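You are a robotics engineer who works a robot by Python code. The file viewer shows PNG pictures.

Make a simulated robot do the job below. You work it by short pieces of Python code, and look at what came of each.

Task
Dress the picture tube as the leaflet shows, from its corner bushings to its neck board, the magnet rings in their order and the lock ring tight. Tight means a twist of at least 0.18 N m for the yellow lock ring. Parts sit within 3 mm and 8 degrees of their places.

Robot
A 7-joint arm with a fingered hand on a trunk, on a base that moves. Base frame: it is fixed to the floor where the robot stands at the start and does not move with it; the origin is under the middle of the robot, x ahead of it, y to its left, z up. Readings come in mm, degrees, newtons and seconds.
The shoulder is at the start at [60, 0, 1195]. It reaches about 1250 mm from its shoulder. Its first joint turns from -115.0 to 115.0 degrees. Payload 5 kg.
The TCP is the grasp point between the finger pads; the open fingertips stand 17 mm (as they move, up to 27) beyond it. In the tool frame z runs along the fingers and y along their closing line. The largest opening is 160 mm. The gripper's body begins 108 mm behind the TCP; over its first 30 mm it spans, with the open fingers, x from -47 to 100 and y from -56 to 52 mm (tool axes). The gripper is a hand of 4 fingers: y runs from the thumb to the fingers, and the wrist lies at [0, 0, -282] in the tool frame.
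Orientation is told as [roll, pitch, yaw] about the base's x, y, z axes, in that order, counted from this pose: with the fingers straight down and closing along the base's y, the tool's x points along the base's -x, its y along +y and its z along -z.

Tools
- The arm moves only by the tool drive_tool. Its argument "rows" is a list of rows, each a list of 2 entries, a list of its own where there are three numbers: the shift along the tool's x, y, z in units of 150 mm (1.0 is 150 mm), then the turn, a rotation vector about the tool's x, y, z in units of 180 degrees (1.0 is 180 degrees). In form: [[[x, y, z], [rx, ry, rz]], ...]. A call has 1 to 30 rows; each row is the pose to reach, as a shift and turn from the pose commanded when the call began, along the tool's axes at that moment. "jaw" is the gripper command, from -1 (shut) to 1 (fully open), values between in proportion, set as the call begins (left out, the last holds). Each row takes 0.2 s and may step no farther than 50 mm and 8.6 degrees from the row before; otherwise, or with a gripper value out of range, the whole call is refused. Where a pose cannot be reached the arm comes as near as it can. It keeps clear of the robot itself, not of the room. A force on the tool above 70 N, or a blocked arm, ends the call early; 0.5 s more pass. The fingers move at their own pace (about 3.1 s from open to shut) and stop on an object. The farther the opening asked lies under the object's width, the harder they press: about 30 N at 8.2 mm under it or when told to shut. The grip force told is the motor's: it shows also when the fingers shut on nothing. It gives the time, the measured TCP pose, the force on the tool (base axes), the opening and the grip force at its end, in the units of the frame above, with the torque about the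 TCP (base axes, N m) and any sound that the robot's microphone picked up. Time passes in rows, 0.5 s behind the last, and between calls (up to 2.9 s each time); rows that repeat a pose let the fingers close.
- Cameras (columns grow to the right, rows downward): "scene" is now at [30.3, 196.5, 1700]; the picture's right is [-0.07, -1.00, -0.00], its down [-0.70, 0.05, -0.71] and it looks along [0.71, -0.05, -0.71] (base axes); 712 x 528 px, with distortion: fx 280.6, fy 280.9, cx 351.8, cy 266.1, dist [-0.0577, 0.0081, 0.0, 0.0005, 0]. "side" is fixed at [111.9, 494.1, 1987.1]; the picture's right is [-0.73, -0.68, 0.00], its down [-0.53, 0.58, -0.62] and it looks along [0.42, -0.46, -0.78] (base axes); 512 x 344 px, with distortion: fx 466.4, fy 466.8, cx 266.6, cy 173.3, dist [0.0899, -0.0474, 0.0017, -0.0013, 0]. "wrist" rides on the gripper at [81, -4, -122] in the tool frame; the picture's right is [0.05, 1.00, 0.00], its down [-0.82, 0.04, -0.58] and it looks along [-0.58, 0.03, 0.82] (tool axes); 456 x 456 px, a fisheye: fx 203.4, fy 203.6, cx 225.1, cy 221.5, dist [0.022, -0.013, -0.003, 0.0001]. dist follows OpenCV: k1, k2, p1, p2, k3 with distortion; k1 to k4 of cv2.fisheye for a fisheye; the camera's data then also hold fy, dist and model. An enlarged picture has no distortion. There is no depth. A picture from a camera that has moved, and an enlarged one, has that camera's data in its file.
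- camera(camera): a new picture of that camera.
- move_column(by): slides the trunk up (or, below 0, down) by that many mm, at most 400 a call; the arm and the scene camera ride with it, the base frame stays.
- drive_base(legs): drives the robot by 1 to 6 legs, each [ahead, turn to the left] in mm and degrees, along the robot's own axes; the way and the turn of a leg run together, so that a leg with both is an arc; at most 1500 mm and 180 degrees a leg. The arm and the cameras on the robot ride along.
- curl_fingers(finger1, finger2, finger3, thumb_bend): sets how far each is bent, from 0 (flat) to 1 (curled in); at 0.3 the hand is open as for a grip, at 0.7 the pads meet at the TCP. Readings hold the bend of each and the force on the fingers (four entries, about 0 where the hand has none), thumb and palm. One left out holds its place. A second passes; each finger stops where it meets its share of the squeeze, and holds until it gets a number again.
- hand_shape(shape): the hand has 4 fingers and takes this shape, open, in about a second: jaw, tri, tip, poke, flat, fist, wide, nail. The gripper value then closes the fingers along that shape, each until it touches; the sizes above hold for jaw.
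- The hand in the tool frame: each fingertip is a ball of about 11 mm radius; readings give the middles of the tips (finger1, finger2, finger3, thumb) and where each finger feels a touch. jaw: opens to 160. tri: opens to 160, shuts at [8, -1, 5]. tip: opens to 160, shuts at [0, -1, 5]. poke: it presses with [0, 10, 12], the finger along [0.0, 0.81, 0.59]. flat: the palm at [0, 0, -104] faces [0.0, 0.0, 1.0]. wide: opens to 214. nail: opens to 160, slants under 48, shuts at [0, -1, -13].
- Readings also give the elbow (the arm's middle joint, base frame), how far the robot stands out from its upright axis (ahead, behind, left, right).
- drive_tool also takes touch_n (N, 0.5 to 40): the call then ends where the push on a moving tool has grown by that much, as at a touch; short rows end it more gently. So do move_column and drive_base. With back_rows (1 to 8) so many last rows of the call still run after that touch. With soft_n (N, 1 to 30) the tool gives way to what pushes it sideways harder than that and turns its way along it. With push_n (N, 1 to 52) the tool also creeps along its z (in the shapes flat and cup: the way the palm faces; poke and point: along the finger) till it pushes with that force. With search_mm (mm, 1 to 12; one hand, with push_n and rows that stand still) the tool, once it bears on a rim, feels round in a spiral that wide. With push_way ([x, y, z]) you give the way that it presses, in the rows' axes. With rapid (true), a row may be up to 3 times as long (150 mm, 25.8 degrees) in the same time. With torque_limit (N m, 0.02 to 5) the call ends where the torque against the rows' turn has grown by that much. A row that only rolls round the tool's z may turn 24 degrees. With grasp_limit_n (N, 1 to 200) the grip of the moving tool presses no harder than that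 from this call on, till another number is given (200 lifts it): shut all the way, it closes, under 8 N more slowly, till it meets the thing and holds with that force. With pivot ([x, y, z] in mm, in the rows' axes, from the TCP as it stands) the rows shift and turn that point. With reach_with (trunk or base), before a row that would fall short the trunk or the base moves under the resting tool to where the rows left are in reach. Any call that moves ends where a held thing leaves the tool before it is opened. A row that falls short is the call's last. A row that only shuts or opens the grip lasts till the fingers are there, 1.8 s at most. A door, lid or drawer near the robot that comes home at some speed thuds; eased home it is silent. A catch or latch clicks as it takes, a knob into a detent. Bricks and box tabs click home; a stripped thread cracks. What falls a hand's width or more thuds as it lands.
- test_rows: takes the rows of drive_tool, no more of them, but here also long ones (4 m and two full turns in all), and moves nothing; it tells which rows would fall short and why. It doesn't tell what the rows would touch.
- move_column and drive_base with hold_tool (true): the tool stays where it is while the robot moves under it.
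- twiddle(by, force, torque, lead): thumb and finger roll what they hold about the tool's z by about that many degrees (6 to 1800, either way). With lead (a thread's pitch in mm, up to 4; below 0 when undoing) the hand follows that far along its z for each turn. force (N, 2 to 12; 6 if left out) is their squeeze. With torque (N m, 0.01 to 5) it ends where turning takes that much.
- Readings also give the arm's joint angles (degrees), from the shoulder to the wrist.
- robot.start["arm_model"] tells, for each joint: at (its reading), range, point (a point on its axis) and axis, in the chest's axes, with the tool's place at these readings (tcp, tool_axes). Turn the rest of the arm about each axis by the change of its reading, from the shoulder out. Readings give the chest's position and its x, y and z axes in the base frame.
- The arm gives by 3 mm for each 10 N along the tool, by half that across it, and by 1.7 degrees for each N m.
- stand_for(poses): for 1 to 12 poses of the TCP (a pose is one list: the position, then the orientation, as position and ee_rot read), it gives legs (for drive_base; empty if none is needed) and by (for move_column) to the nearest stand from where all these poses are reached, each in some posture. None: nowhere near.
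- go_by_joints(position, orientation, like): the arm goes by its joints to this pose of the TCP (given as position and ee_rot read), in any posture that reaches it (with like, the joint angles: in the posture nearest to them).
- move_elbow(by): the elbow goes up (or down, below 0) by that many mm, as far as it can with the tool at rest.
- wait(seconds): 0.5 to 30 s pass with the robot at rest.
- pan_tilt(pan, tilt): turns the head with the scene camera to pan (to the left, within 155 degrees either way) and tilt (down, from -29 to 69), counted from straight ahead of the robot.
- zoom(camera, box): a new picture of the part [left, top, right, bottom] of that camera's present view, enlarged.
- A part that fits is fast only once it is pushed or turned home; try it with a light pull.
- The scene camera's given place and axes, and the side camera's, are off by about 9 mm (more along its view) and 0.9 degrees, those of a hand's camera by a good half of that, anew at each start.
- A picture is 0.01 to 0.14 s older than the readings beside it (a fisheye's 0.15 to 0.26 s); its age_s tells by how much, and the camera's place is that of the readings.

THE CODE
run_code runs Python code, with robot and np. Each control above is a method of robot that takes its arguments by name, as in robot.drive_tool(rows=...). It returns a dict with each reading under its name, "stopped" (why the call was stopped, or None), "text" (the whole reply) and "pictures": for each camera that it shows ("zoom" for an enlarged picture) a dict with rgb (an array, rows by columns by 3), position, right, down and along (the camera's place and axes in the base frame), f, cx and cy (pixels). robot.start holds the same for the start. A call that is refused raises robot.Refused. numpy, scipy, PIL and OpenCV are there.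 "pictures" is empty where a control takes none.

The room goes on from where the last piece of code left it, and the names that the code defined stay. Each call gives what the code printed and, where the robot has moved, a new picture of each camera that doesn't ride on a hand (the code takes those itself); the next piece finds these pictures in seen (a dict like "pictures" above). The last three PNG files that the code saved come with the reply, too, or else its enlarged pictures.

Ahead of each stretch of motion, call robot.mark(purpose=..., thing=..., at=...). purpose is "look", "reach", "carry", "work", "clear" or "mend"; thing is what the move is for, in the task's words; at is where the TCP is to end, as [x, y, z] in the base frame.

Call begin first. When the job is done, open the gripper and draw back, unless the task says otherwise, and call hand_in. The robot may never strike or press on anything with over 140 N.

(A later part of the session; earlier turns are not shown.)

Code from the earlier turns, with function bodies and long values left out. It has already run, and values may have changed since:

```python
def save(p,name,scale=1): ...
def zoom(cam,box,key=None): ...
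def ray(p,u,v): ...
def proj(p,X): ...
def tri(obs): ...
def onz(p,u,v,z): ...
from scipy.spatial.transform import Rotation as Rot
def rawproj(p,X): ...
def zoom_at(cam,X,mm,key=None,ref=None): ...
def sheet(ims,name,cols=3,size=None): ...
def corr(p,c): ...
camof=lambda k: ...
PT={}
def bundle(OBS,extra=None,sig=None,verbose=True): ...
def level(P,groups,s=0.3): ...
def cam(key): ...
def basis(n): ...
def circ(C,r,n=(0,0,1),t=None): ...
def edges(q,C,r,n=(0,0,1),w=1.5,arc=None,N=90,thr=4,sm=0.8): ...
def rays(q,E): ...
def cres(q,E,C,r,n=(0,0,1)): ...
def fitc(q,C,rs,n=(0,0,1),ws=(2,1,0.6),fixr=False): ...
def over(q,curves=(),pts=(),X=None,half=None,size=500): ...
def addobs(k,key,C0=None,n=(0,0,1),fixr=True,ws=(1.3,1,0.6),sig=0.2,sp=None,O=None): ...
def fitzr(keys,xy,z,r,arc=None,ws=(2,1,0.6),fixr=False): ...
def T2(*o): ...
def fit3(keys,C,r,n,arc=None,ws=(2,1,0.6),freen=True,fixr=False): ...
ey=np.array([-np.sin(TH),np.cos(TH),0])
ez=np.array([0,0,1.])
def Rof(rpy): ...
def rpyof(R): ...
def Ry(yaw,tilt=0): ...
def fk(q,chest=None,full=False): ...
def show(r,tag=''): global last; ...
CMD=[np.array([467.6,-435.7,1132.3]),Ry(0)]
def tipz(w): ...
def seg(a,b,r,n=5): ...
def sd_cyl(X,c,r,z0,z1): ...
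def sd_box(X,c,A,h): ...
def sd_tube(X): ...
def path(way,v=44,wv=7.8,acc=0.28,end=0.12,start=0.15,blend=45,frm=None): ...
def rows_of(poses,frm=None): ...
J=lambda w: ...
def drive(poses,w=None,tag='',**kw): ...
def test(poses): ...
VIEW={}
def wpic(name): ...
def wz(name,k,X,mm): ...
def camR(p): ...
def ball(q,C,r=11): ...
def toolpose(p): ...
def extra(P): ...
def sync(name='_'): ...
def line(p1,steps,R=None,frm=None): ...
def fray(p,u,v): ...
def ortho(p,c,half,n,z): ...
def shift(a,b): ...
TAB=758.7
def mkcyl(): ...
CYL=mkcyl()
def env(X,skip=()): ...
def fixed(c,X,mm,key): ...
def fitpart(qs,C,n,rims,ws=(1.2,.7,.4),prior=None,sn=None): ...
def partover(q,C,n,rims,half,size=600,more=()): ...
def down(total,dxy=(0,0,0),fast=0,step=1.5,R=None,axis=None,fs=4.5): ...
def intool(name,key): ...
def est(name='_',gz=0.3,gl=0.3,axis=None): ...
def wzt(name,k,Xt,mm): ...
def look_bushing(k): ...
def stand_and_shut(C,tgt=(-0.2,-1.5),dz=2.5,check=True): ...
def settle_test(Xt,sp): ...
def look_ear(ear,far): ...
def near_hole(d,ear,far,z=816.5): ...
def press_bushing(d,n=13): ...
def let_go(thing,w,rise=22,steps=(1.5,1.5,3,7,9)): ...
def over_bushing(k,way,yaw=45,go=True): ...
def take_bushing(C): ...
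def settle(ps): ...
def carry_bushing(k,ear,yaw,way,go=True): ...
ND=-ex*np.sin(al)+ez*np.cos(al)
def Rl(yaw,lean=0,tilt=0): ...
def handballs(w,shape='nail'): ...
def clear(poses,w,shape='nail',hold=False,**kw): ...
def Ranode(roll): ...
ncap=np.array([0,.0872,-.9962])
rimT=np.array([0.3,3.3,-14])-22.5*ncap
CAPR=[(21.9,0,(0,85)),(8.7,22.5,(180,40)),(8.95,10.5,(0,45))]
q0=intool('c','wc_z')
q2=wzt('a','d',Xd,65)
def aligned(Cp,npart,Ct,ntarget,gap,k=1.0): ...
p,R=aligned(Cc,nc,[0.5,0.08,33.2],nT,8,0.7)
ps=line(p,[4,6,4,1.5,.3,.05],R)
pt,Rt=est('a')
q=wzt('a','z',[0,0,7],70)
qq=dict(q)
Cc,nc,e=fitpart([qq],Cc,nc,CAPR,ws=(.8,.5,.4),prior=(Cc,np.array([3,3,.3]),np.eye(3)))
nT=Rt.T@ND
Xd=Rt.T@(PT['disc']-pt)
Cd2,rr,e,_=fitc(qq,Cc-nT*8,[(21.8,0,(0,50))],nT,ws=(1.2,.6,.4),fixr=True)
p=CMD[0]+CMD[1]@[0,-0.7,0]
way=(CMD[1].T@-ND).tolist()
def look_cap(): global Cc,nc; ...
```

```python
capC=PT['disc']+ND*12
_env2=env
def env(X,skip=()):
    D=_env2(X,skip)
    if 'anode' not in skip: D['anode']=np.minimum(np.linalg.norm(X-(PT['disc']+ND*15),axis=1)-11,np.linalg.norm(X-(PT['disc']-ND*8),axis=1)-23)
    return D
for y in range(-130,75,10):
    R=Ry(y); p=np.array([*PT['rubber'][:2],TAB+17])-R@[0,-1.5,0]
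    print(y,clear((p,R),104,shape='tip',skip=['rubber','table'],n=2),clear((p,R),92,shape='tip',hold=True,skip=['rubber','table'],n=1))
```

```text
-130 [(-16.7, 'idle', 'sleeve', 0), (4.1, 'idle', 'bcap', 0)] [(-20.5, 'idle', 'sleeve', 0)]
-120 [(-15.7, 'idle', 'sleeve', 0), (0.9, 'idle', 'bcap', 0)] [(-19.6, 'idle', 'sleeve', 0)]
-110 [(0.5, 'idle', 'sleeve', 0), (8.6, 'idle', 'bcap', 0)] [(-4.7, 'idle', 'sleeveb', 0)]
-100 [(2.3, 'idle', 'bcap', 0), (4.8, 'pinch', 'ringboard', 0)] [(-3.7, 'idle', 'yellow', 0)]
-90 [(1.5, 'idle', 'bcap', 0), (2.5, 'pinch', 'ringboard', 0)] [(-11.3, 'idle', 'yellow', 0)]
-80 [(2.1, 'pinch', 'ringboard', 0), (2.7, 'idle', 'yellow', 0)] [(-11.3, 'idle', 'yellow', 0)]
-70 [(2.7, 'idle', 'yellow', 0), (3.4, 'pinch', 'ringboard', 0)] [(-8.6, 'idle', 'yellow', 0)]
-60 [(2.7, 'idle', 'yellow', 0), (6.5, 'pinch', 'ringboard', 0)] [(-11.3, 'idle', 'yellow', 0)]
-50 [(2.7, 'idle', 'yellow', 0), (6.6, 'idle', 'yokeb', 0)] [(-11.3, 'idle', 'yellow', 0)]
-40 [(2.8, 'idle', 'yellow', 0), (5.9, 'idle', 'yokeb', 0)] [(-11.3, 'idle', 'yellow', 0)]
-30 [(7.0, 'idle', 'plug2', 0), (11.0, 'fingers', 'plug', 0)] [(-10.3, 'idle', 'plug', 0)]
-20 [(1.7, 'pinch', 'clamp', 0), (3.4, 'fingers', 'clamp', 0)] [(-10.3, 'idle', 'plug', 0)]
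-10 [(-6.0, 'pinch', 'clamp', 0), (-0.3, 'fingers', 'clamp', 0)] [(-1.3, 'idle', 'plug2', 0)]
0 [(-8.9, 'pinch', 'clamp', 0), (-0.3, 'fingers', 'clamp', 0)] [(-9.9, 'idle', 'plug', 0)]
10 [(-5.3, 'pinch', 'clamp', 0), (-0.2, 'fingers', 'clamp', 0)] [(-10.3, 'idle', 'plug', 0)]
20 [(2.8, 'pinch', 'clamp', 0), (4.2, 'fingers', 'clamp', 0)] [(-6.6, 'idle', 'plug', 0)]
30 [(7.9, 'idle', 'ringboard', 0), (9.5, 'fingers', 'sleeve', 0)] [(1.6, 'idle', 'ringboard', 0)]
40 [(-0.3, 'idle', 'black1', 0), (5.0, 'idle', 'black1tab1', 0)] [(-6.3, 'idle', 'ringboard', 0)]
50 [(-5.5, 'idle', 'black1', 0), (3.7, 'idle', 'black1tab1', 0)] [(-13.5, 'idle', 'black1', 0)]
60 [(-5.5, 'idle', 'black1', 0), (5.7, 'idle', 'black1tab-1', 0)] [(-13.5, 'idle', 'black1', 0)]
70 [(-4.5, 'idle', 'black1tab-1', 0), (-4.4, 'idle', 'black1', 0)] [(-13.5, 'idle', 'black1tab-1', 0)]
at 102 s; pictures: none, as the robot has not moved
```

```python
Rr_=Ry(28); pr_=np.array([*PT['rubber'][:2],TAB+17])-Rr_@[0,-1.5,0]
ps0=line(CMD[0]+ND*52,[1.5,1.5,4,10,14,13,8])
print(clear(ps0[-1],160,shape='tip',n=3))
ps=settle(path([(ps0[-1][0]+[-5,70,55],None,50),(pr_+[-25,-30,130],Rr_,50),(pr_+[0,0,70],Rr_,30),(pr_+[0,0,18],Rr_)],end=0.06,acc=0.25,start=0.2,frm=ps0[-1])); c=clear(ps,104,shape='tip',n=4); print(len(ps),c,clear(ps[:8],150,shape='tip',n=2))
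assert c[0][0]>8
robot.mark(purpose='clear',thing='red anode cap',at=ps0[-1][0].round().tolist())
drive(ps0,w=28,tag='let go',grasp_limit_n=30)
robot.mark(purpose='reach',thing='rubber ring',at=pr_.round().tolist())
show(robot.hand_shape(shape='tip'))
drive(ps,w=104,tag='over rubber'); print(last['fingertips'],last['bend'])
pt,Rt=est('r'); q=wzt('r','z',[0,-1.5,20],170); X=Rt.T@(PT['rubber']-pt); dn=Rt.T@ez
C,rr,e,_=fitc(q,X,[(45.8,0,(180,45)),(31.55,0,(0,80))],dn,ws=(2,1,.5)); print('ring',C,rr,e,'expected',X)
over(q,[circ(C,rr[0],dn),circ(C,rr[1],dn)]+[ball(q,np.array(last['fingertips'][i])) for i in(1,3)],size=900).save('a.png')
a=fixed('side',PT['disc']+ND*10,90,'d13'); b=fixed('scene',PT['disc']+ND*10,90,'s13')
sheet([over(cam(k),[circ(PT['disc'],21.9,ND),circ(PT['disc']+ND*22.5,8.7,ND)],[],PT['disc']+ND*10,35,600) for k in('d13','s13')],'b.png',2)
```

```text
[(27.6, 'pinch', 'seat_earNR', 0), (32.7, 'pinch', 'earNR', 0), (33.5, 'fingers', 'seat_earNR', 0)]
18 [(15.9, 'fingers', 'sleeve', 15), (15.9, 'pinch', 'rubber', 17), (17.5, 'pinch', 'clamp', 17), (18.0, 'pinch', 'table', 17)] [(26.8, 'pinch', 'tube', 6), (29.8, 'pinch', 'anode', 4)]
let go t 103.8 pos [572.4, -320.7, 877.0] rot [36.5, -56.5, -30.8] F [0.5, -0.3, 1.3] T [0.01, 0.01, 0.01] w 29.2 gf 0.1 ff [0.1, 0.0, 0.0, 0.1, 0.0, 0.1] stop None
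    joints allow a turn about the tool's z of: [70.0, -100.0]
   read-cmd [ 0.2  2.7 -0.6] [ 0.08 -0.08 -0.08] tips [0.6, 24.3, -12.0] [0.3, -26.9, -14.6] q [92.2, 64.9, 40.5, 128.8, -64.8, -30.5, -91.1] chest [-0.5, 0.1, 1195.2]
 t 104.7 pos [572.3, -320.9, 877.1] rot [36.7, -56.7, -30.7] F [0.1, 0.2, 0.7] T [0.02, 0.0, 0.01] w 159.2 gf 0.0 ff [0.0, 0.0, 0.0, 0.0, 0.0, 0.0] stop None
over rubber t 108.5 pos [693.9, -17.7, 793.8] rot [-0.1, 0.0, 28.1] F [0.0, -0.4, -0.1] T [0.03, -0.03, -0.01] w 103.5 gf 0.0 ff [0.0, 0.0, 0.0, 0.1, 0.1, 0.0] stop None
    joints allow a turn about the tool's z of: [340.0, -110.0]
   read-cmd [1.4 1.4 0.1] [-0.09 -0.05  0.1 ] tips [-0.4, 62.4, 6.2] [-0.4, -63.7, 5.0] q [25.4, 55.5, 30.9, 106.5, -51.1, 33.0, -78.8] chest [-0.6, 0.4, 1195.1]
[[29.9, 118.5, -10.2], [-0.4, 62.4, 6.2], [-29.9, 125.1, -14.8], [-0.4, -63.7, 5.0]] [0.05, 0.44, 0.02, 0.44]
   meas [694.23 -17.73 792.6 ] meas-cmd [ 1.76  1.36 -1.1 ] [-0.01 -0.01  0.16] -> cmd [693.   -18.68 793.37]
ring [ 2.1806 -1.4281 25.9563] [np.float64(46.4899297995841), np.float64(31.77030908602726)] 0.058054426434899754 expected [ 1.4281 -1.769  25.9558]
at 109 s; pictures: scene, side, a.png, b.png
```

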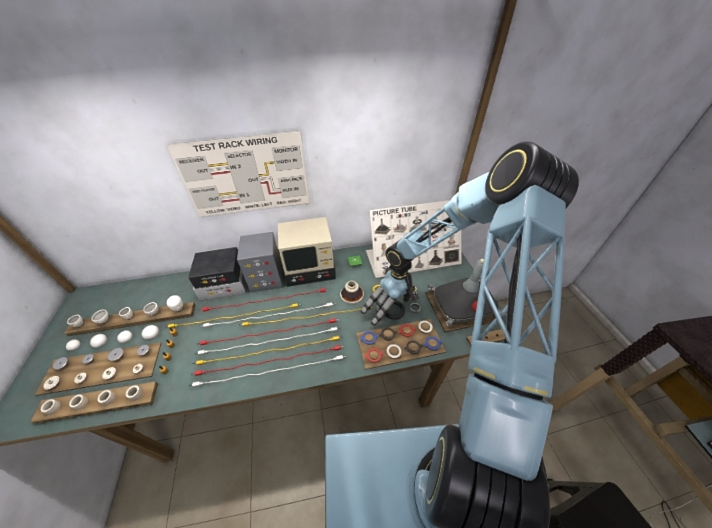

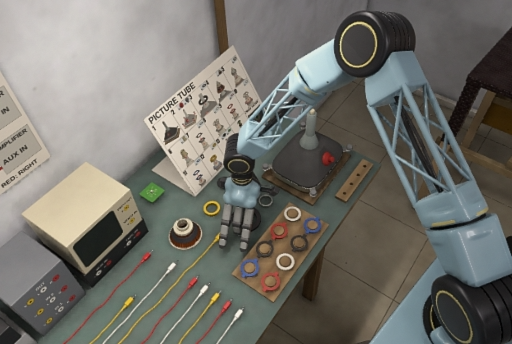

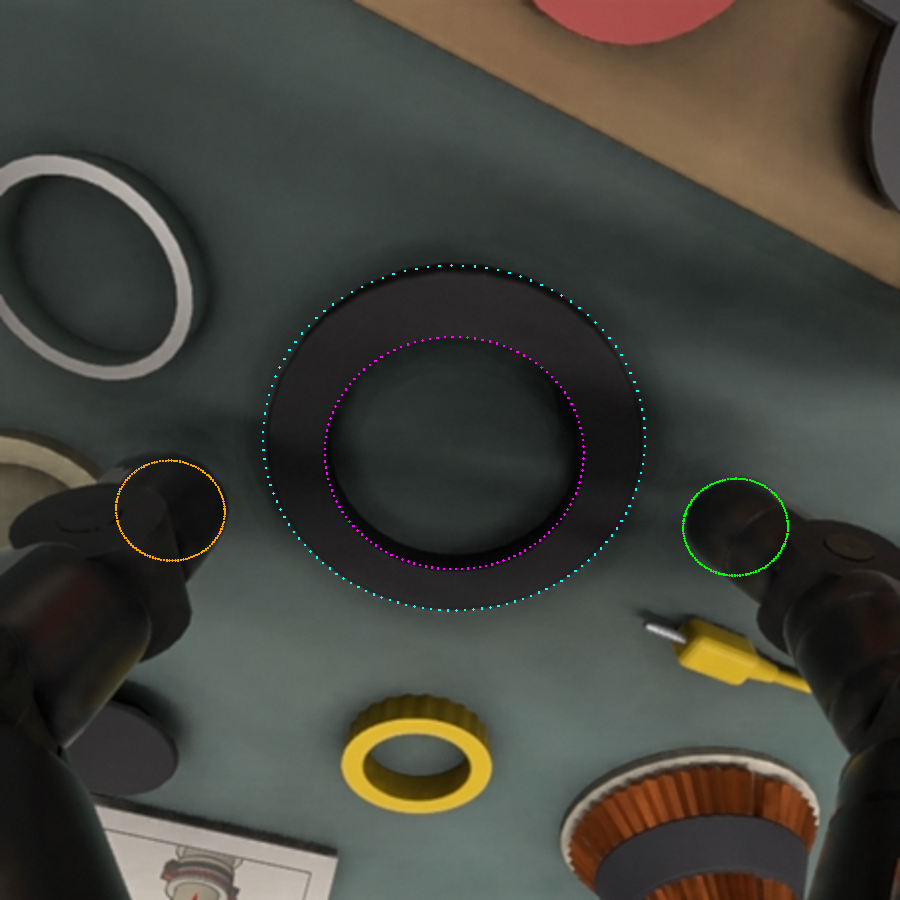

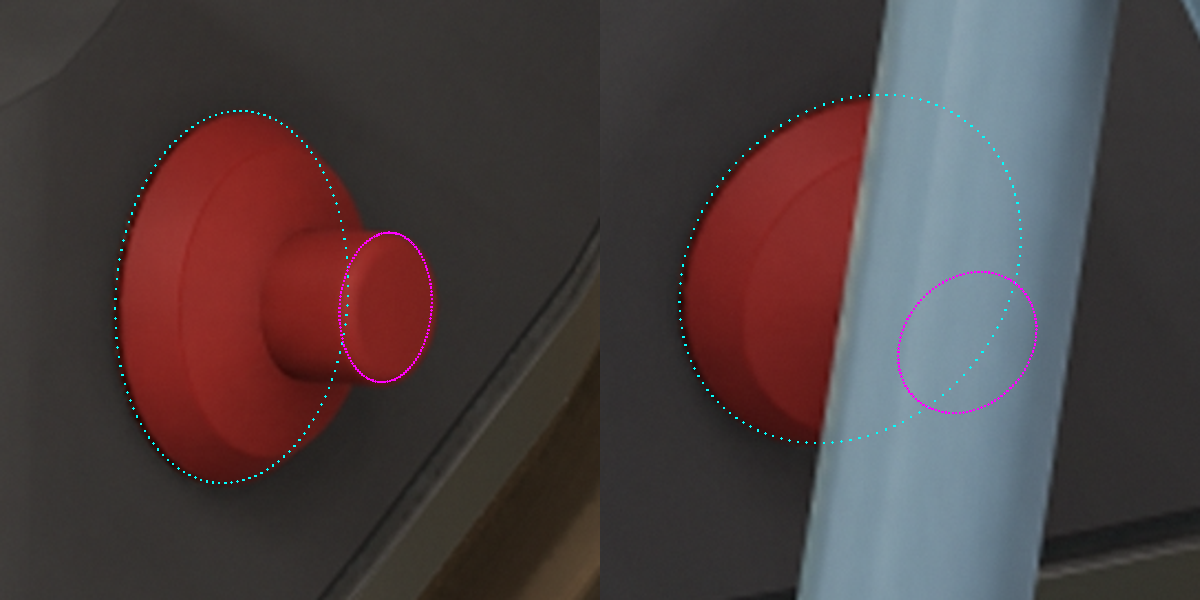

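```python
p=CMD[0]+CMD[1]@[1.7,-0.8,0]; p[2]=778.5
drive(line(p,[4,6,4,1.5]),tag='down')
drive([(p+[0,0,-1.5],CMD[1])]*5,tag='stand',push_n=4); print(last['fingertips'])
pt,Rt=est('r',gz=1); q=wzt('r','z',[0,-1.5,10],150); X=Rt.T@(PT['rubber']-pt); dn=Rt.T@ez
C,rr,e,_=fitc(q,X,[(46.3,0,(180,45)),(31.7,0,(0,80))],dn,ws=(2,1,.5)); print('ring',C,rr,e,'expected',X)
over(q,[circ(C,rr[0],dn),circ(C,rr[1],dn)]+[ball(q,np.array(last['fingertips'][i])) for i in(1,3)],size=900).save('a.png')
```

```text
down t 109.5 pos [691.7, -20.0, 778.5] rot [0.0, 0.0, 28.3] F [0.0, -0.2, 0.1] T [0.02, -0.03, -0.04] w 103.5 gf 0.0 ff [0.1, 0.1, 0.0, 0.0, 0.0, 0.0] stop None
    joints allow a turn about the tool's z of: [340.0, -110.0]
   read-cmd [-0.2  0.2  0. ] [0.   0.   0.27] tips [-0.4, 62.4, 6.2] [-0.4, -63.7, 5.0] q [24.8, 56.6, 29.8, 106.2, -51.9, 31.8, -78.3] chest [-0.7, 0.4, 1195.1]
stand t 110.7 pos [693.0, -19.8, 777.6] rot [0.4, -0.1, 28.1] F [0.4, -0.7, 3.7] T [0.22, 0.11, 0.04] w 103.0 gf 0.0 ff [0.0, 3.6, 0.0, 0.1, 0.0, 0.1] stop None
    mean force: [0.13, -1.04, 4.44]
    touch: [-, [-0.8, 65.9, 17.9], -, -]
    joints allow a turn about the tool's z of: [340.0, -110.0]
   read-cmd [1.1 0.4 0.6] [0.4  0.1  0.07] tips [-0.4, 62.4, 6.2] [0.7, -64.9, 4.3] q [25.2, 56.9, 30.1, 106.0, -51.7, 31.9, -78.7] chest [-0.8, 0.4, 1195.1]
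[[29.9, 118.5, -10.2], [-0.4, 62.4, 6.2], [-29.9, 125.1, -14.8], [0.7, -64.9, 4.3]]
   meas [692.33 -20.48 776.7 ] meas-cmd [ 0.4  -0.19 -1.41] [0.39 0.12 0.18] -> cmd [692.   -20.24 775.59]
ring [ 0.6616 -0.2959  9.6743] [np.float64(46.37009648763783), np.float64(31.8030748540915)] 0.0529356453400636 expected [-0.8576 -0.5273  9.6742]
at 111 s; pictures: scene, side, a.png
```

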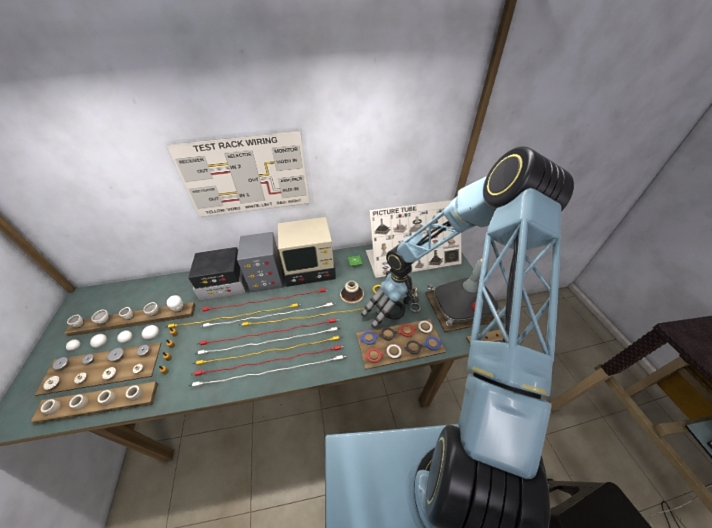

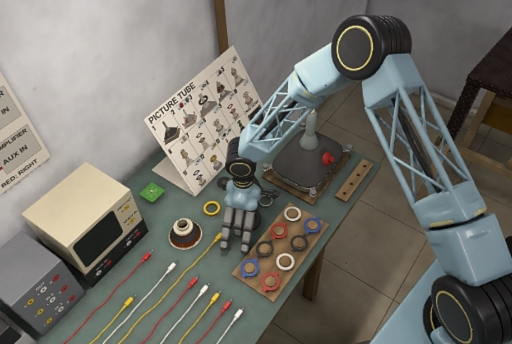

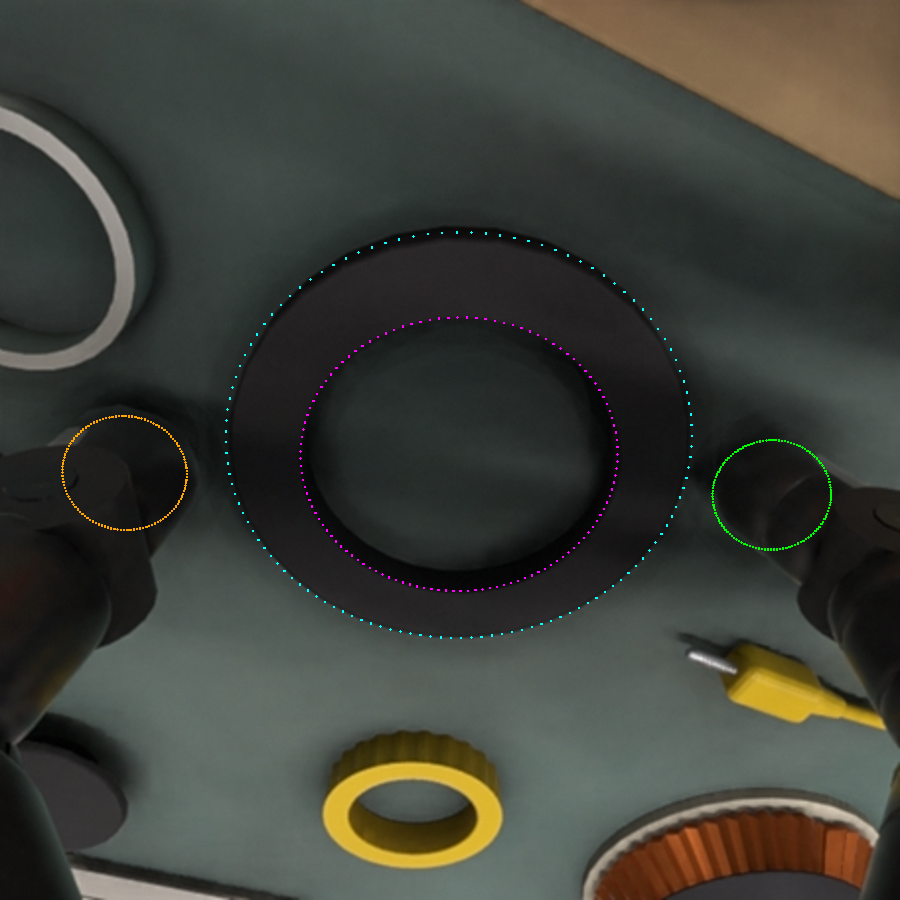

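```python
R=CMD[1]@Rot.from_euler('x',-0.7,degrees=True).as_matrix(); p=CMD[0]+CMD[1]@[0.2,0.5,0.5]
drive([(p,R)]*6,w=0,tag='shut',push_n=3,grasp_limit_n=4); print(last['fingertips'])
def look_rubber():
    pt,Rt=est('r',gz=1); q=wzt('r','z',[0,-1.5,10],150); dn=Rt.T@ez; X=np.array([0,-0.7,9.8])
    C,rr,e,_=fitc(q,X,[(46.3,0,(180,45)),(31.75,0,(0,80))],dn,ws=(2,1,.5)); print('ring',C,rr,e)
    over(q,[circ(C,rr[0],dn),circ(C,rr[1],dn)],size=900).save('a.png'); return C
C=look_rubber()
```

```text
shut t 112.4 pos [691.3, -19.4, 778.8] rot [0.4, -0.1, 28.1] F [0.0, -0.1, 2.8] T [0.07, 0.07, -0.01] w 83.8 gf 3.9 ff [0.0, 3.0, 0.0, 0.0, 2.1, 0.0] stop None
    mean force: [-0.04, 0.14, 3.27]
    touch: [-, [1.3, 48.3, 14.7], -, [1.0, -53.8, 13.1]]
    joints allow a turn about the tool's z of: [340.0, -100.0]
   read-cmd [-0.3  0.5  3.7] [-0.22 -0.23  0.07] tips [0.4, 50.8, 6.6] [0.2, -57.1, 3.6] q [25.2, 56.9, 30.1, 106.1, -51.6, 31.9, -78.7] chest [-0.8, 0.4, 1195.1]
[[29.9, 118.5, -10.2], [0.4, 50.8, 6.6], [-30.4, 122.3, -14.4], [0.2, -57.1, 3.6]]
   meas [692.08 -19.51 777.54] meas-cmd [0.5  0.4  1.61] [-0.19 -0.22  0.13] -> cmd [691.73 -19.77 776.7 ]
ring [ 0.6927 -2.0783  9.7876] [np.float64(46.41116131227634), np.float64(31.825032004423605)] 0.05584153547921956
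at 112 s; pictures: scene, side, a.png
```

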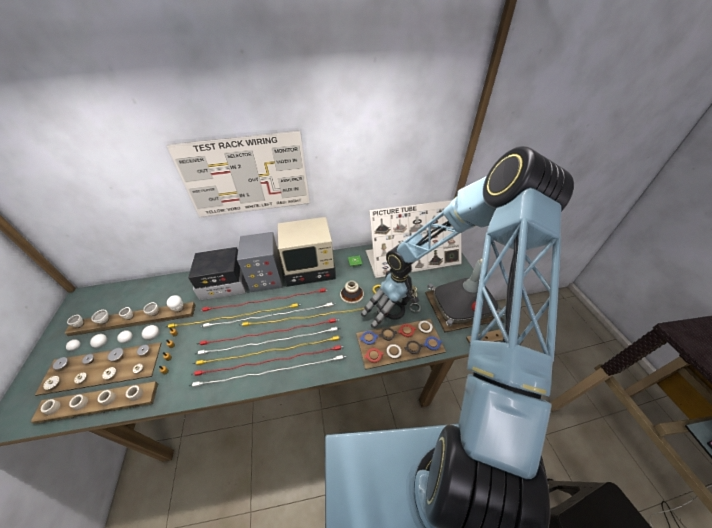

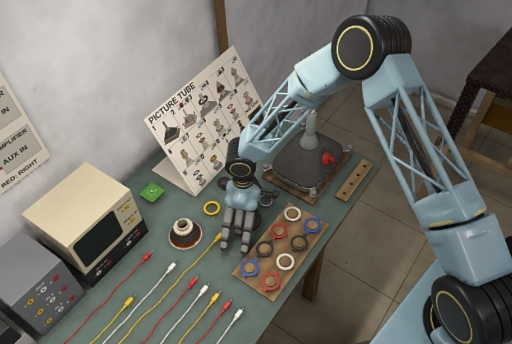

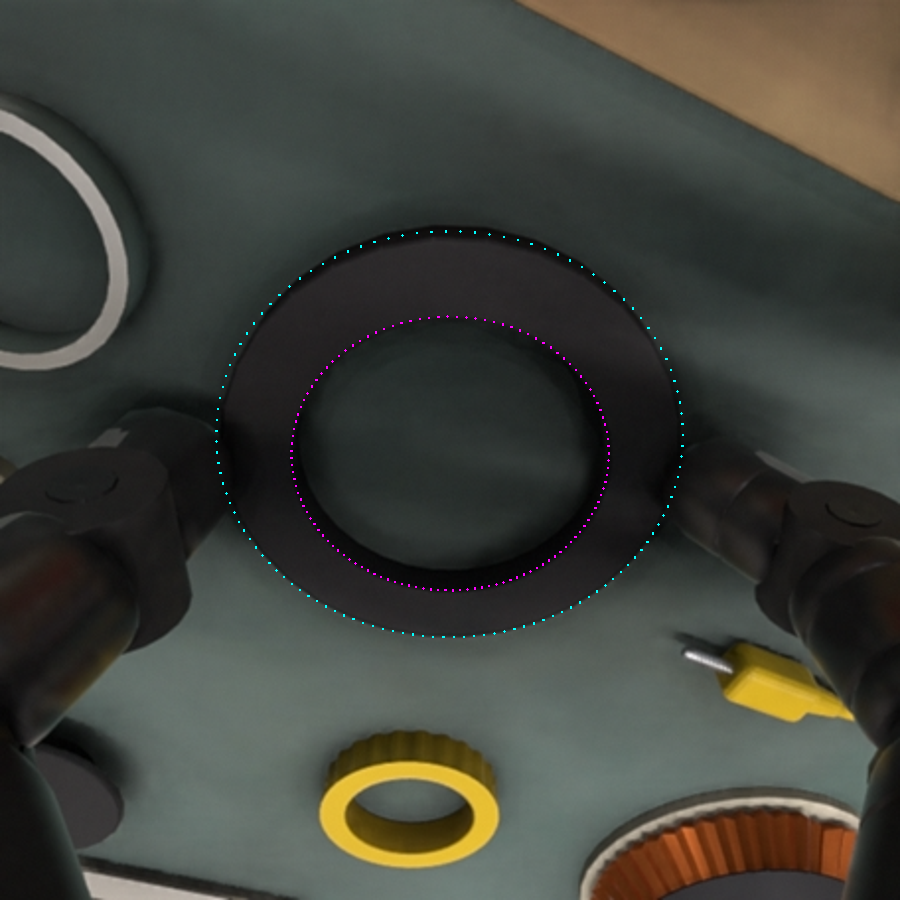

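```python
robot.mark(purpose='carry',thing='rubber ring',at=[687,-307,925])
drive(line(CMD[0]+[0,0,17],[2,3,5,5,2]),tag='lift'); print(last['fingertips'])
C=look_rubber()
```

```text
lift t 113.9 pos [691.1, -18.2, 788.7] rot [0.5, -0.1, 28.1] F [-1.0, -0.1, -0.5] T [-0.03, -0.02, -0.02] w 60.0 gf 0.1 ff [0.0, 0.1, 0.1, 0.0, 0.0, 0.0] stop stopped in row 5: the held thing left the tool; the commanded pose is now the measured one
    joints allow a turn about the tool's z of: [340.0, -100.0]
    stopped in row 5: the held thing left the tool; the commanded pose is now the measured one
   read-cmd [-0.6  1.6 -5. ] [-0.09 -0.14  0.04] tips [0.0, 36.5, 5.6] [0.0, -45.6, 3.8] q [25.7, 56.1, 30.8, 106.4, -50.9, 32.6, -79.4] chest [-0.9, 0.4, 1195.1]
[[29.4, 124.3, -13.8], [0.0, 36.5, 5.6], [-30.0, 124.4, -14.5], [0.0, -45.6, 3.8]]
   meas [691.52 -19.51 787.17] meas-cmd [-0.22  0.26 -6.53] [-0.06 -0.1   0.06] -> cmd [691.67 -19.69 787.17]
ring [ 1.2831 -0.1143  9.8045] [np.float64(44.65672465932295), np.float64(29.88429744273841)] 0.27696211491557965
at 114 s; pictures: scene, side, a.png
```

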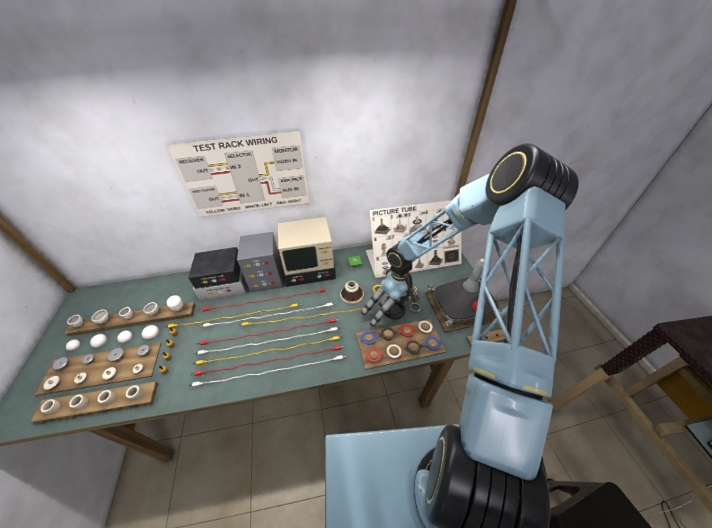

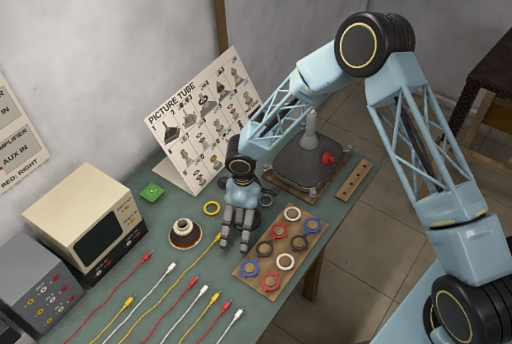

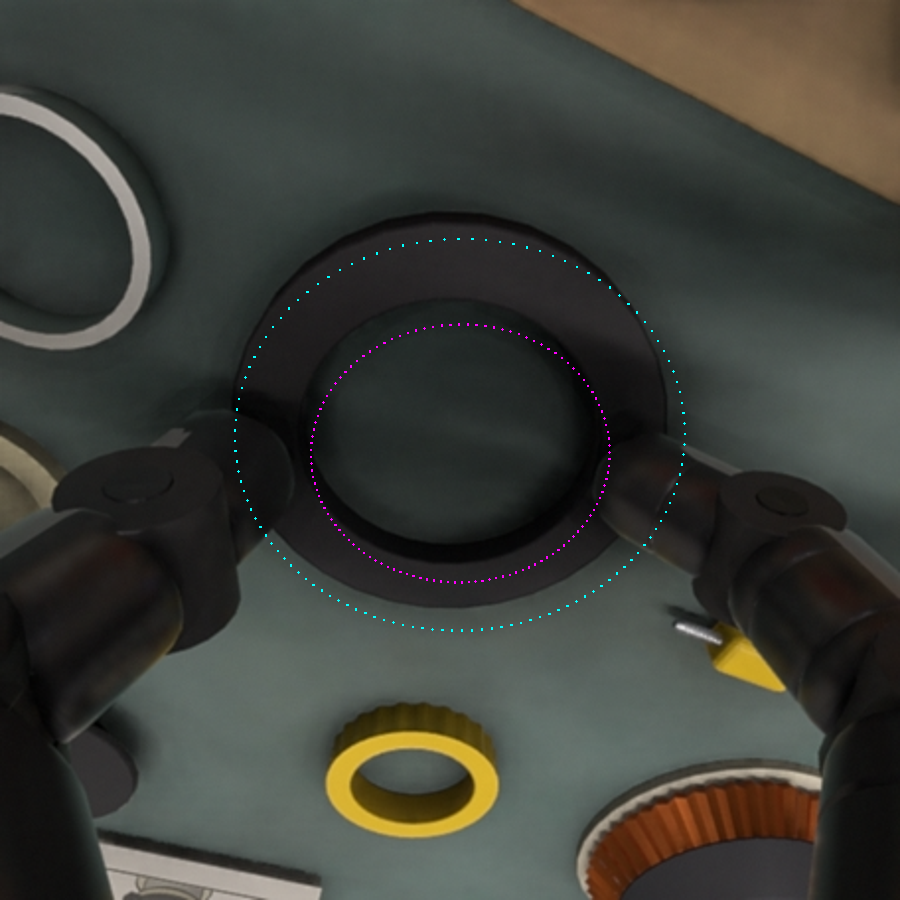

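```python
pt,Rt=VIEW['r']['tool']; q=intool('r','wr_z'); X=Rt.T@(PT['rubber']-pt); dn=Rt.T@ez
C,rr,e,_=fitc(q,X+[1,-1,0],[(46.3,0,(180,45)),(31.75,0,(0,80))],dn,ws=(3,1.5,.6)); print(C,rr,e,X)
fixed('side',PT['rubber'],140,'d14'); RUB=pt+Rt@(C-[1.0,0,0]); print(RUB,PT['rubber'])
for side,name in((-1,'finger inside'),(1,'thumb inside')):
  for y in range(-130,75,10):
    R=Ry(y); wall=RUB+R@[0,side*39,0]; p=np.array([*wall[:2],TAB-2.2])-R@[0,-1.5,0]
    c=clear((p+[0,0,.5],R),25,skip=['rubber','table'],n=2)
    if c[0][0]>2: print(name,y,c)
HOLDER=np.array([*((PT['b2']*0.6+PT['b3']*0.4))[:2],772.3]); print(HOLDER)
for yy in(-30,0,30):
 for y in(45,53,60):
  for tilt in(-33,):
    R=Rl(y,0,tilt); c0=HOLDER+ey*yy+[0,0,4]; p=c0-R@[0,-1.5,0]
    print(yy,y,tilt,clear((p,R),104,shape='tip',skip=['table'],n=3))
```

```text
[ 0.3207 -2.3101 20.1309] [np.float64(46.032417733704676), np.float64(32.14731413742306)] 0.05223734428896688 [-0.9923 -1.6674 20.1276]
[693.2044 -21.1252 767.0171] [693.1774 -20.4109 767.0274]
thumb inside -80 [(3.0, 'idle', 'yellow', 0), (4.6, 'fingers', 'yellow', 0)]
thumb inside 10 [(4.9, 'fingers', 'plug', 0), (10.4, 'pinch', 'plug', 0)]
[ 532.8809 -360.9655  772.3   ]
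-30 45 -33 [(5.5, 'pinch', 'holder', 0), (7.7, 'pinch', 'tubeboard', 0), (8.6, 'fingers', 'holder', 0)]
-30 53 -33 [(1.4, 'pinch', 'tubeboard', 0), (4.5, 'fingers', 'tubeboard', 0), (5.5, 'fingers', 'earNR', 0)]
-30 60 -33 [(-3.4, 'pinch', 'tubeboard', 0), (-1.7, 'fingers', 'earNR', 0), (0.7, 'fingers', 'tubeboard', 0)]
0 45 -33 [(5.5, 'pinch', 'holder', 0), (7.7, 'pinch', 'tubeboard', 0), (8.6, 'fingers', 'holder', 0)]
0 53 -33 [(1.4, 'pinch', 'tubeboard', 0), (1.7, 'fingers', 'earNR', 0), (4.2, 'fingers', 'seat_earNR', 0)]
0 60 -33 [(-4.6, 'fingers', 'earNR', 0), (-3.4, 'pinch', 'tubeboard', 0), (-2.4, 'fingers', 'seat_earNR', 0)]
30 45 -33 [(5.5, 'pinch', 'holder', 0), (7.7, 'pinch', 'tubeboard', 0), (8.6, 'fingers', 'holder', 0)]
30 53 -33 [(1.4, 'pinch', 'tubeboard', 0), (4.5, 'fingers', 'tubeboard', 0), (11.9, 'fingers', 'tube', 0)]
30 60 -33 [(-3.4, 'pinch', 'tubeboard', 0), (0.7, 'fingers', 'tubeboard', 0), (5.8, 'fingers', 'tube', 0)]
at 116 s; pictures: 343_zoom.png
```

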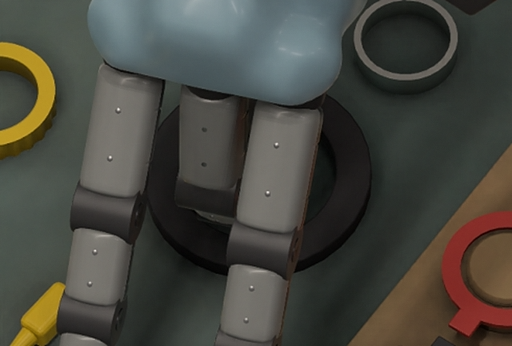

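```python
cab=[onz(cam('s_parts'),u,v,761) for u,v in[(190,372),(150,380),(100,386),(50,391),(0,396)]]; print(np.round(cab))
for i,c in enumerate(cab): CYL['cable%d'%i]=(c,14,TAB,764)
CYL['rubber']=(RUB,46,TAB,767)
for lean in(3,5):
 for side,name in((-1,'finger inside'),(1,'thumb inside')):
  for y in range(-60,75,5):
    R=Rl(y,lean); wall=RUB+Ry(y)@[0,side*39,0]; p=np.array([*wall[:2],TAB])-R@[0,-1.5,-2]
    c=clear((p+[0,0,1.5],R),25,skip=['rubber','table'],n=2)
    if c[0][0]>3: print(lean,name,y,c)
```

```text
[[707. 108. 761.]
 [702. 137. 761.]
 [700. 172. 761.]
 [698. 207. 761.]
 [697. 242. 761.]]
3 thumb inside -60 [(3.6, 'fingers', 'yellow', 0), (4.6, 'idle', 'yokeb', 0)]
3 thumb inside 20 [(3.4, 'idle', 'ringboard', 0), (11.8, 'idle', 'cable1', 0)]
5 thumb inside -60 [(4.7, 'idle', 'yokeb', 0), (5.3, 'fingers', 'yellow', 0)]
5 thumb inside 15 [(3.8, 'idle', 'cable1', 0), (13.0, 'fingers', 'plug', 0)]
5 thumb inside 20 [(6.2, 'idle', 'ringboard', 0), (13.2, 'idle', 'blue1', 0)]
at 116 s; pictures: none, as the robot has not moved
```

```python
for y in(14,16,17,18,20):
    R=Rl(y,0); wall=RUB+Ry(y)@[0,39,0]; p=np.array([*wall[:2],TAB])-R@[0,-1.5,-2]
    print(y,clear((p,R),25,skip=['rubber','table'],n=3))
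Rw=Ry(17); wall=RUB+Rw@[0,39.1,0]; pw=np.array([*wall[:2],TAB])-Rw@[0,-1.5,-2]
up1=CMD[0]+[0,0,48]; print(clear((up1,CMD[1]),160,shape='tip',n=2))
robot.mark(purpose='mend',thing='rubber ring',at=pw.round().tolist())
drive(line(up1,[8,16,16,8]),w=100,tag='up',grasp_limit_n=30)
show(robot.hand_shape(shape='nail'))
ps=settle(path([(pw+[0,0,62],Rw,20),(pw+[0,0,14],Rw)],v=9,wv=2,end=0.3,start=0.4)); print(len(ps),clear(ps,25,n=3),clear(ps[:9],100,shape='tip',n=2))
drive(ps,w=25,tag='over wall'); print(last['fingertips'])
pt,Rt=est('r'); q=wzt('r','z',[0,-25,10],130); X=Rt.T@(RUB-pt); dn=Rt.T@ez
C,rr,e,_=fitc(q,X,[(31.9,0,(0,80))],dn,ws=(2,1,.5),fixr=True); print('ring',C,rr,e,'expected',X)
over(q,[circ(C,46.1,dn),circ(C,31.9,dn)],size=900).save('a.png')
```

```text
14 [(-6.2, 'idle', 'cable1', 0), (8.6, 'idle', 'cable2', 0), (9.5, 'fingers', 'plug', 0)]
16 [(-0.8, 'idle', 'cable1', 0), (11.4, 'idle', 'ringboard', 0), (12.0, 'fingers', 'plug', 0)]
17 [(1.9, 'idle', 'cable1', 0), (8.7, 'idle', 'ringboard', 0), (13.3, 'fingers', 'plug', 0)]
18 [(4.6, 'idle', 'cable1', 0), (6.0, 'idle', 'ringboard', 0), (14.6, 'fingers', 'plug', 0)]
20 [(0.7, 'idle', 'ringboard', 0), (10.1, 'idle', 'cable1', 0), (13.1, 'idle', 'blue1', 0)]
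[(18.0, 'pinch', 'sleeve', 0), (27.1, 'fingers', 'sleeve', 0)]
up t 117.3 pos [691.2, -19.2, 835.6] rot [0.5, -0.1, 28.1] F [-0.2, 0.2, 0.0] T [0.0, 0.01, 0.0] w 72.9 gf 0.1 ff [0.1, 0.0, 0.1, 0.1, 0.0, 0.1] stop None
    joints allow a turn about the tool's z of: [340.0, -100.0]
   read-cmd [-0.5  0.5  0.4] [-0.08 -0.12  0.03] tips [0.1, 47.1, 6.3] [0.2, -50.2, 4.5] q [27.8, 52.0, 33.9, 107.7, -47.7, 35.7, -81.7] chest [-0.8, 0.4, 1195.1]
 t 118.3 pos [691.3, -19.5, 835.3] rot [0.5, -0.1, 28.1] F [0.3, -0.9, -0.8] T [0.0, -0.03, 0.02] w 159.8 gf 0.1 ff [0.0, 0.0, 0.0, 0.0, 0.1, 0.0] stop None
15 [(5.7, 'pinch', 'rubber', 14), (7.7, 'fingers', 'rubber', 14), (8.9, 'idle', 'cable1', 14)] [(11.0, 'pinch', 'rubber', 8), (19.3, 'pinch', 'table', 8)]
over wall t 121.8 pos [681.0, 18.3, 771.8] rot [-0.1, -0.1, 17.3] F [-0.3, -0.2, 0.0] T [0.01, 0.01, 0.02] w 24.0 gf 0.1 ff [0.0, 0.1, 0.1, 0.0, 0.0, 0.1] stop None
    joints allow a turn about the tool's z of: [330.0, -120.0]
   read-cmd [-0.3  0.6  1.1] [-0.07 -0.13  0.3 ] tips [-0.4, 22.4, -11.5] [-0.4, -25.4, -14.0] q [18.7, 55.6, 25.8, 107.7, -48.9, 28.3, -65.4] chest [-0.6, 0.5, 1195.1]
[[29.8, 124.1, -13.7], [-0.4, 22.4, -11.5], [-30.2, 124.9, -14.9], [-0.4, -25.4, -14.0]]
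   meas [681.24  17.72 770.66] meas-cmd [-0.09  0.01 -0.04] [-0.03 -0.07  0.3 ] -> cmd [681.31  17.71 770.69]
ring [  0.8432 -39.9583   3.6576] [31.9] 0.11536710075258937 expected [  0.1618 -40.6263   3.6578]
at 122 s; pictures: scene, side, a.png
```

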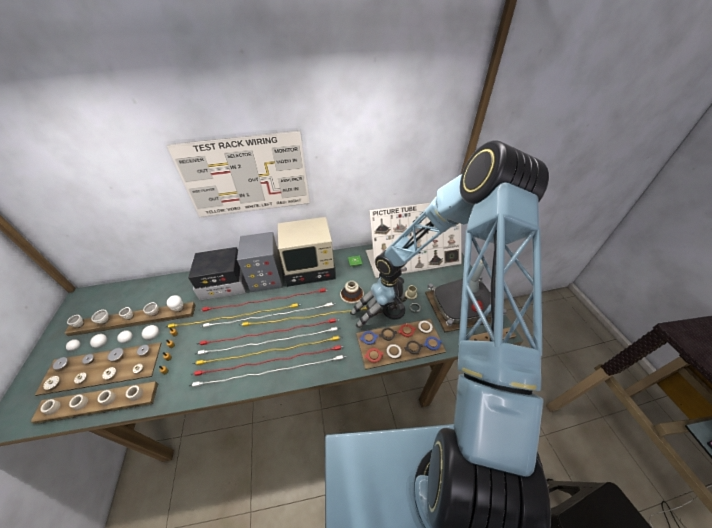

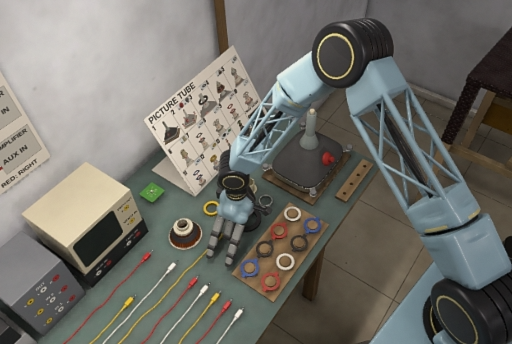

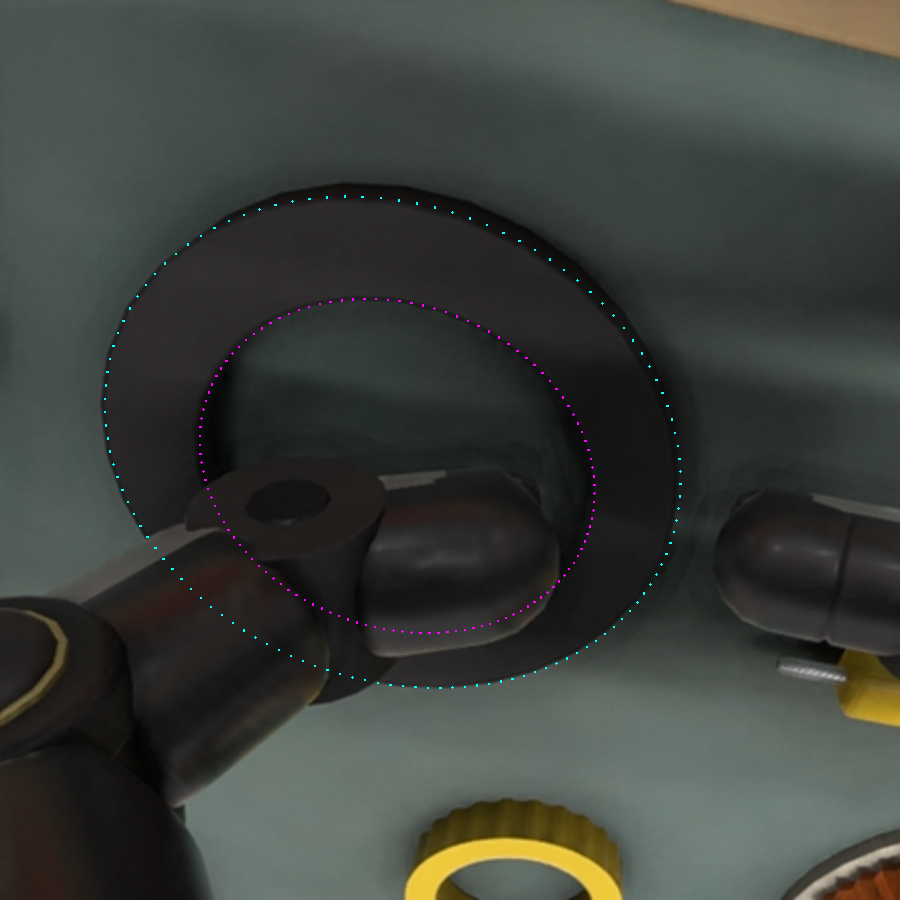

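```python
p=CMD[0]+CMD[1]@[0.3,0.4,0]; p[2]=760.0; Rw=Ry(18)
drive(line(p,[4,5,2],Rw),tag='down')
drive([(p+[0,0,-2],Rw)]*5,tag='stand',push_n=3); est('r',gz=1)
drive([(CMD[0],CMD[1])]*4,w=0,tag='shut',push_n=3,grasp_limit_n=7); print(last['fingertips']); est('r',gz=1)
q0=wzt('r','z',[0,-25,0],130)
drive(line(CMD[0]+[0,0,24],[3,6,8,5,1.5,.2]),tag='lift'); print(last['fingertips'])
pt,Rt=est('r'); q=wzt('r','z',[0,-25,0],130)
X=np.array([0.5,-40.3,-10.3]); sheet([over(x,[circ(X,46.1),circ(X,31.9)],size=750) for x in(q0,q)],'a.png',2)
```

```text
down t 122.8 pos [680.1, 17.8, 760.4] rot [0.0, 0.0, 18.2] F [0.7, -0.4, 0.7] T [-0.02, -0.04, -0.03] w 24.7 gf 0.0 ff [0.1, 0.0, 0.0, 0.0, 0.1, 0.0] stop None
    joints allow a turn about the tool's z of: [330.0, -120.0]
   read-cmd [-0.8 -0.2  0.4] [ 0.  -0.   0.2] tips [-0.2, 23.1, -11.8] [0.2, -26.1, -14.4] q [18.2, 56.6, 25.2, 107.4, -49.8, 27.6, -65.6] chest [-0.6, 0.4, 1195.1]
stand t 124.1 pos [680.4, 16.8, 758.1] rot [-0.1, -0.1, 18.2] F [-0.4, 0.1, 4.1] T [0.02, -0.05, -0.02] w 25.2 gf 0.0 ff [0.0, 1.8, 0.0, 0.0, 1.8, 0.0] stop None
    mean force: [-0.4, -0.47, 3.83]
    touch: [-, [-0.4, 19.9, -0.8], -, [0.6, -25.5, -2.3]]
    joints allow a turn about the tool's z of: [330.0, -120.0]
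   read-cmd [-0.5 -1.2  0.1] [-0.06 -0.13  0.2 ] tips [-0.2, 23.1, -11.8] [0.2, -25.3, -14.3] q [18.1, 56.7, 24.9, 107.3, -49.9, 27.5, -65.5] chest [-0.9, 0.4, 1195.1]
   meas [681.02  16.35 757.77] meas-cmd [ 0.17 -1.67 -1.46] [-0.04 -0.08  0.24] -> cmd [680.95  17.5  756.54]
shut t 125.4 pos [681.2, 17.9, 757.4] rot [0.0, 0.0, 18.2] F [1.7, -1.1, 2.5] T [-0.02, -0.01, 0.02] w 10.3 gf 7.1 ff [0.2, 2.0, 0.1, 0.1, 3.3, 0.1] stop None
    mean force: [-0.21, -0.34, 2.82]
    touch: [-, [-0.7, 5.8, -9.9], -, [0.3, -12.9, -6.5]]
    joints allow a turn about the tool's z of: [330.0, -120.0]
   read-cmd [0.2 0.4 0.9] [0.  0.  0.2] tips [0.0, 13.2, -13.3] [0.0, -19.4, -15.1] q [18.1, 56.8, 25.0, 107.2, -49.9, 27.5, -65.6] chest [-0.7, 0.5, 1195.1]
[[29.7, 122.0, -12.7], [0.0, 13.2, -13.3], [-30.4, 123.1, -13.1], [0.0, -19.4, -15.1]]
   meas [681.53  16.91 757.16] meas-cmd [ 0.32 -0.43 -0.13] [ 0.02 -0.    0.25] -> cmd [681.05  17.37 756.41]
lift t 126.8 pos [680.8, 18.0, 781.5] rot [0.0, 0.0, 18.2] F [-0.1, -0.5, 0.0] T [0.03, 0.02, 0.0] w 6.6 gf 6.7 ff [0.2, 5.7, 0.1, 0.0, 5.9, 0.0] stop None
    touch: [-, [-3.9, 4.9, -3.4], -, [-1.9, -8.9, -4.2]]
    joints allow a turn about the tool's z of: [330.0, -120.0]
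   read-cmd [-0.3  0.6  1.1] [0.  0.  0.2] tips [0.1, 13.7, -11.9] [0.3, -17.7, -13.5] q [19.2, 54.7, 26.6, 108.1, -48.5, 29.1, -66.7] chest [-0.7, 0.4, 1195.1]
[[30.2, 96.4, 3.7], [0.1, 13.7, -11.9], [-29.3, 96.1, 3.7], [0.3, -17.7, -13.5]]
   meas [680.9   17.25 780.71] meas-cmd [-0.15 -0.12  0.3 ] [ 0.09 -0.01  0.24] -> cmd [681.01  17.34 780.5 ]
at 127 s; pictures: scene, side, a.png
```

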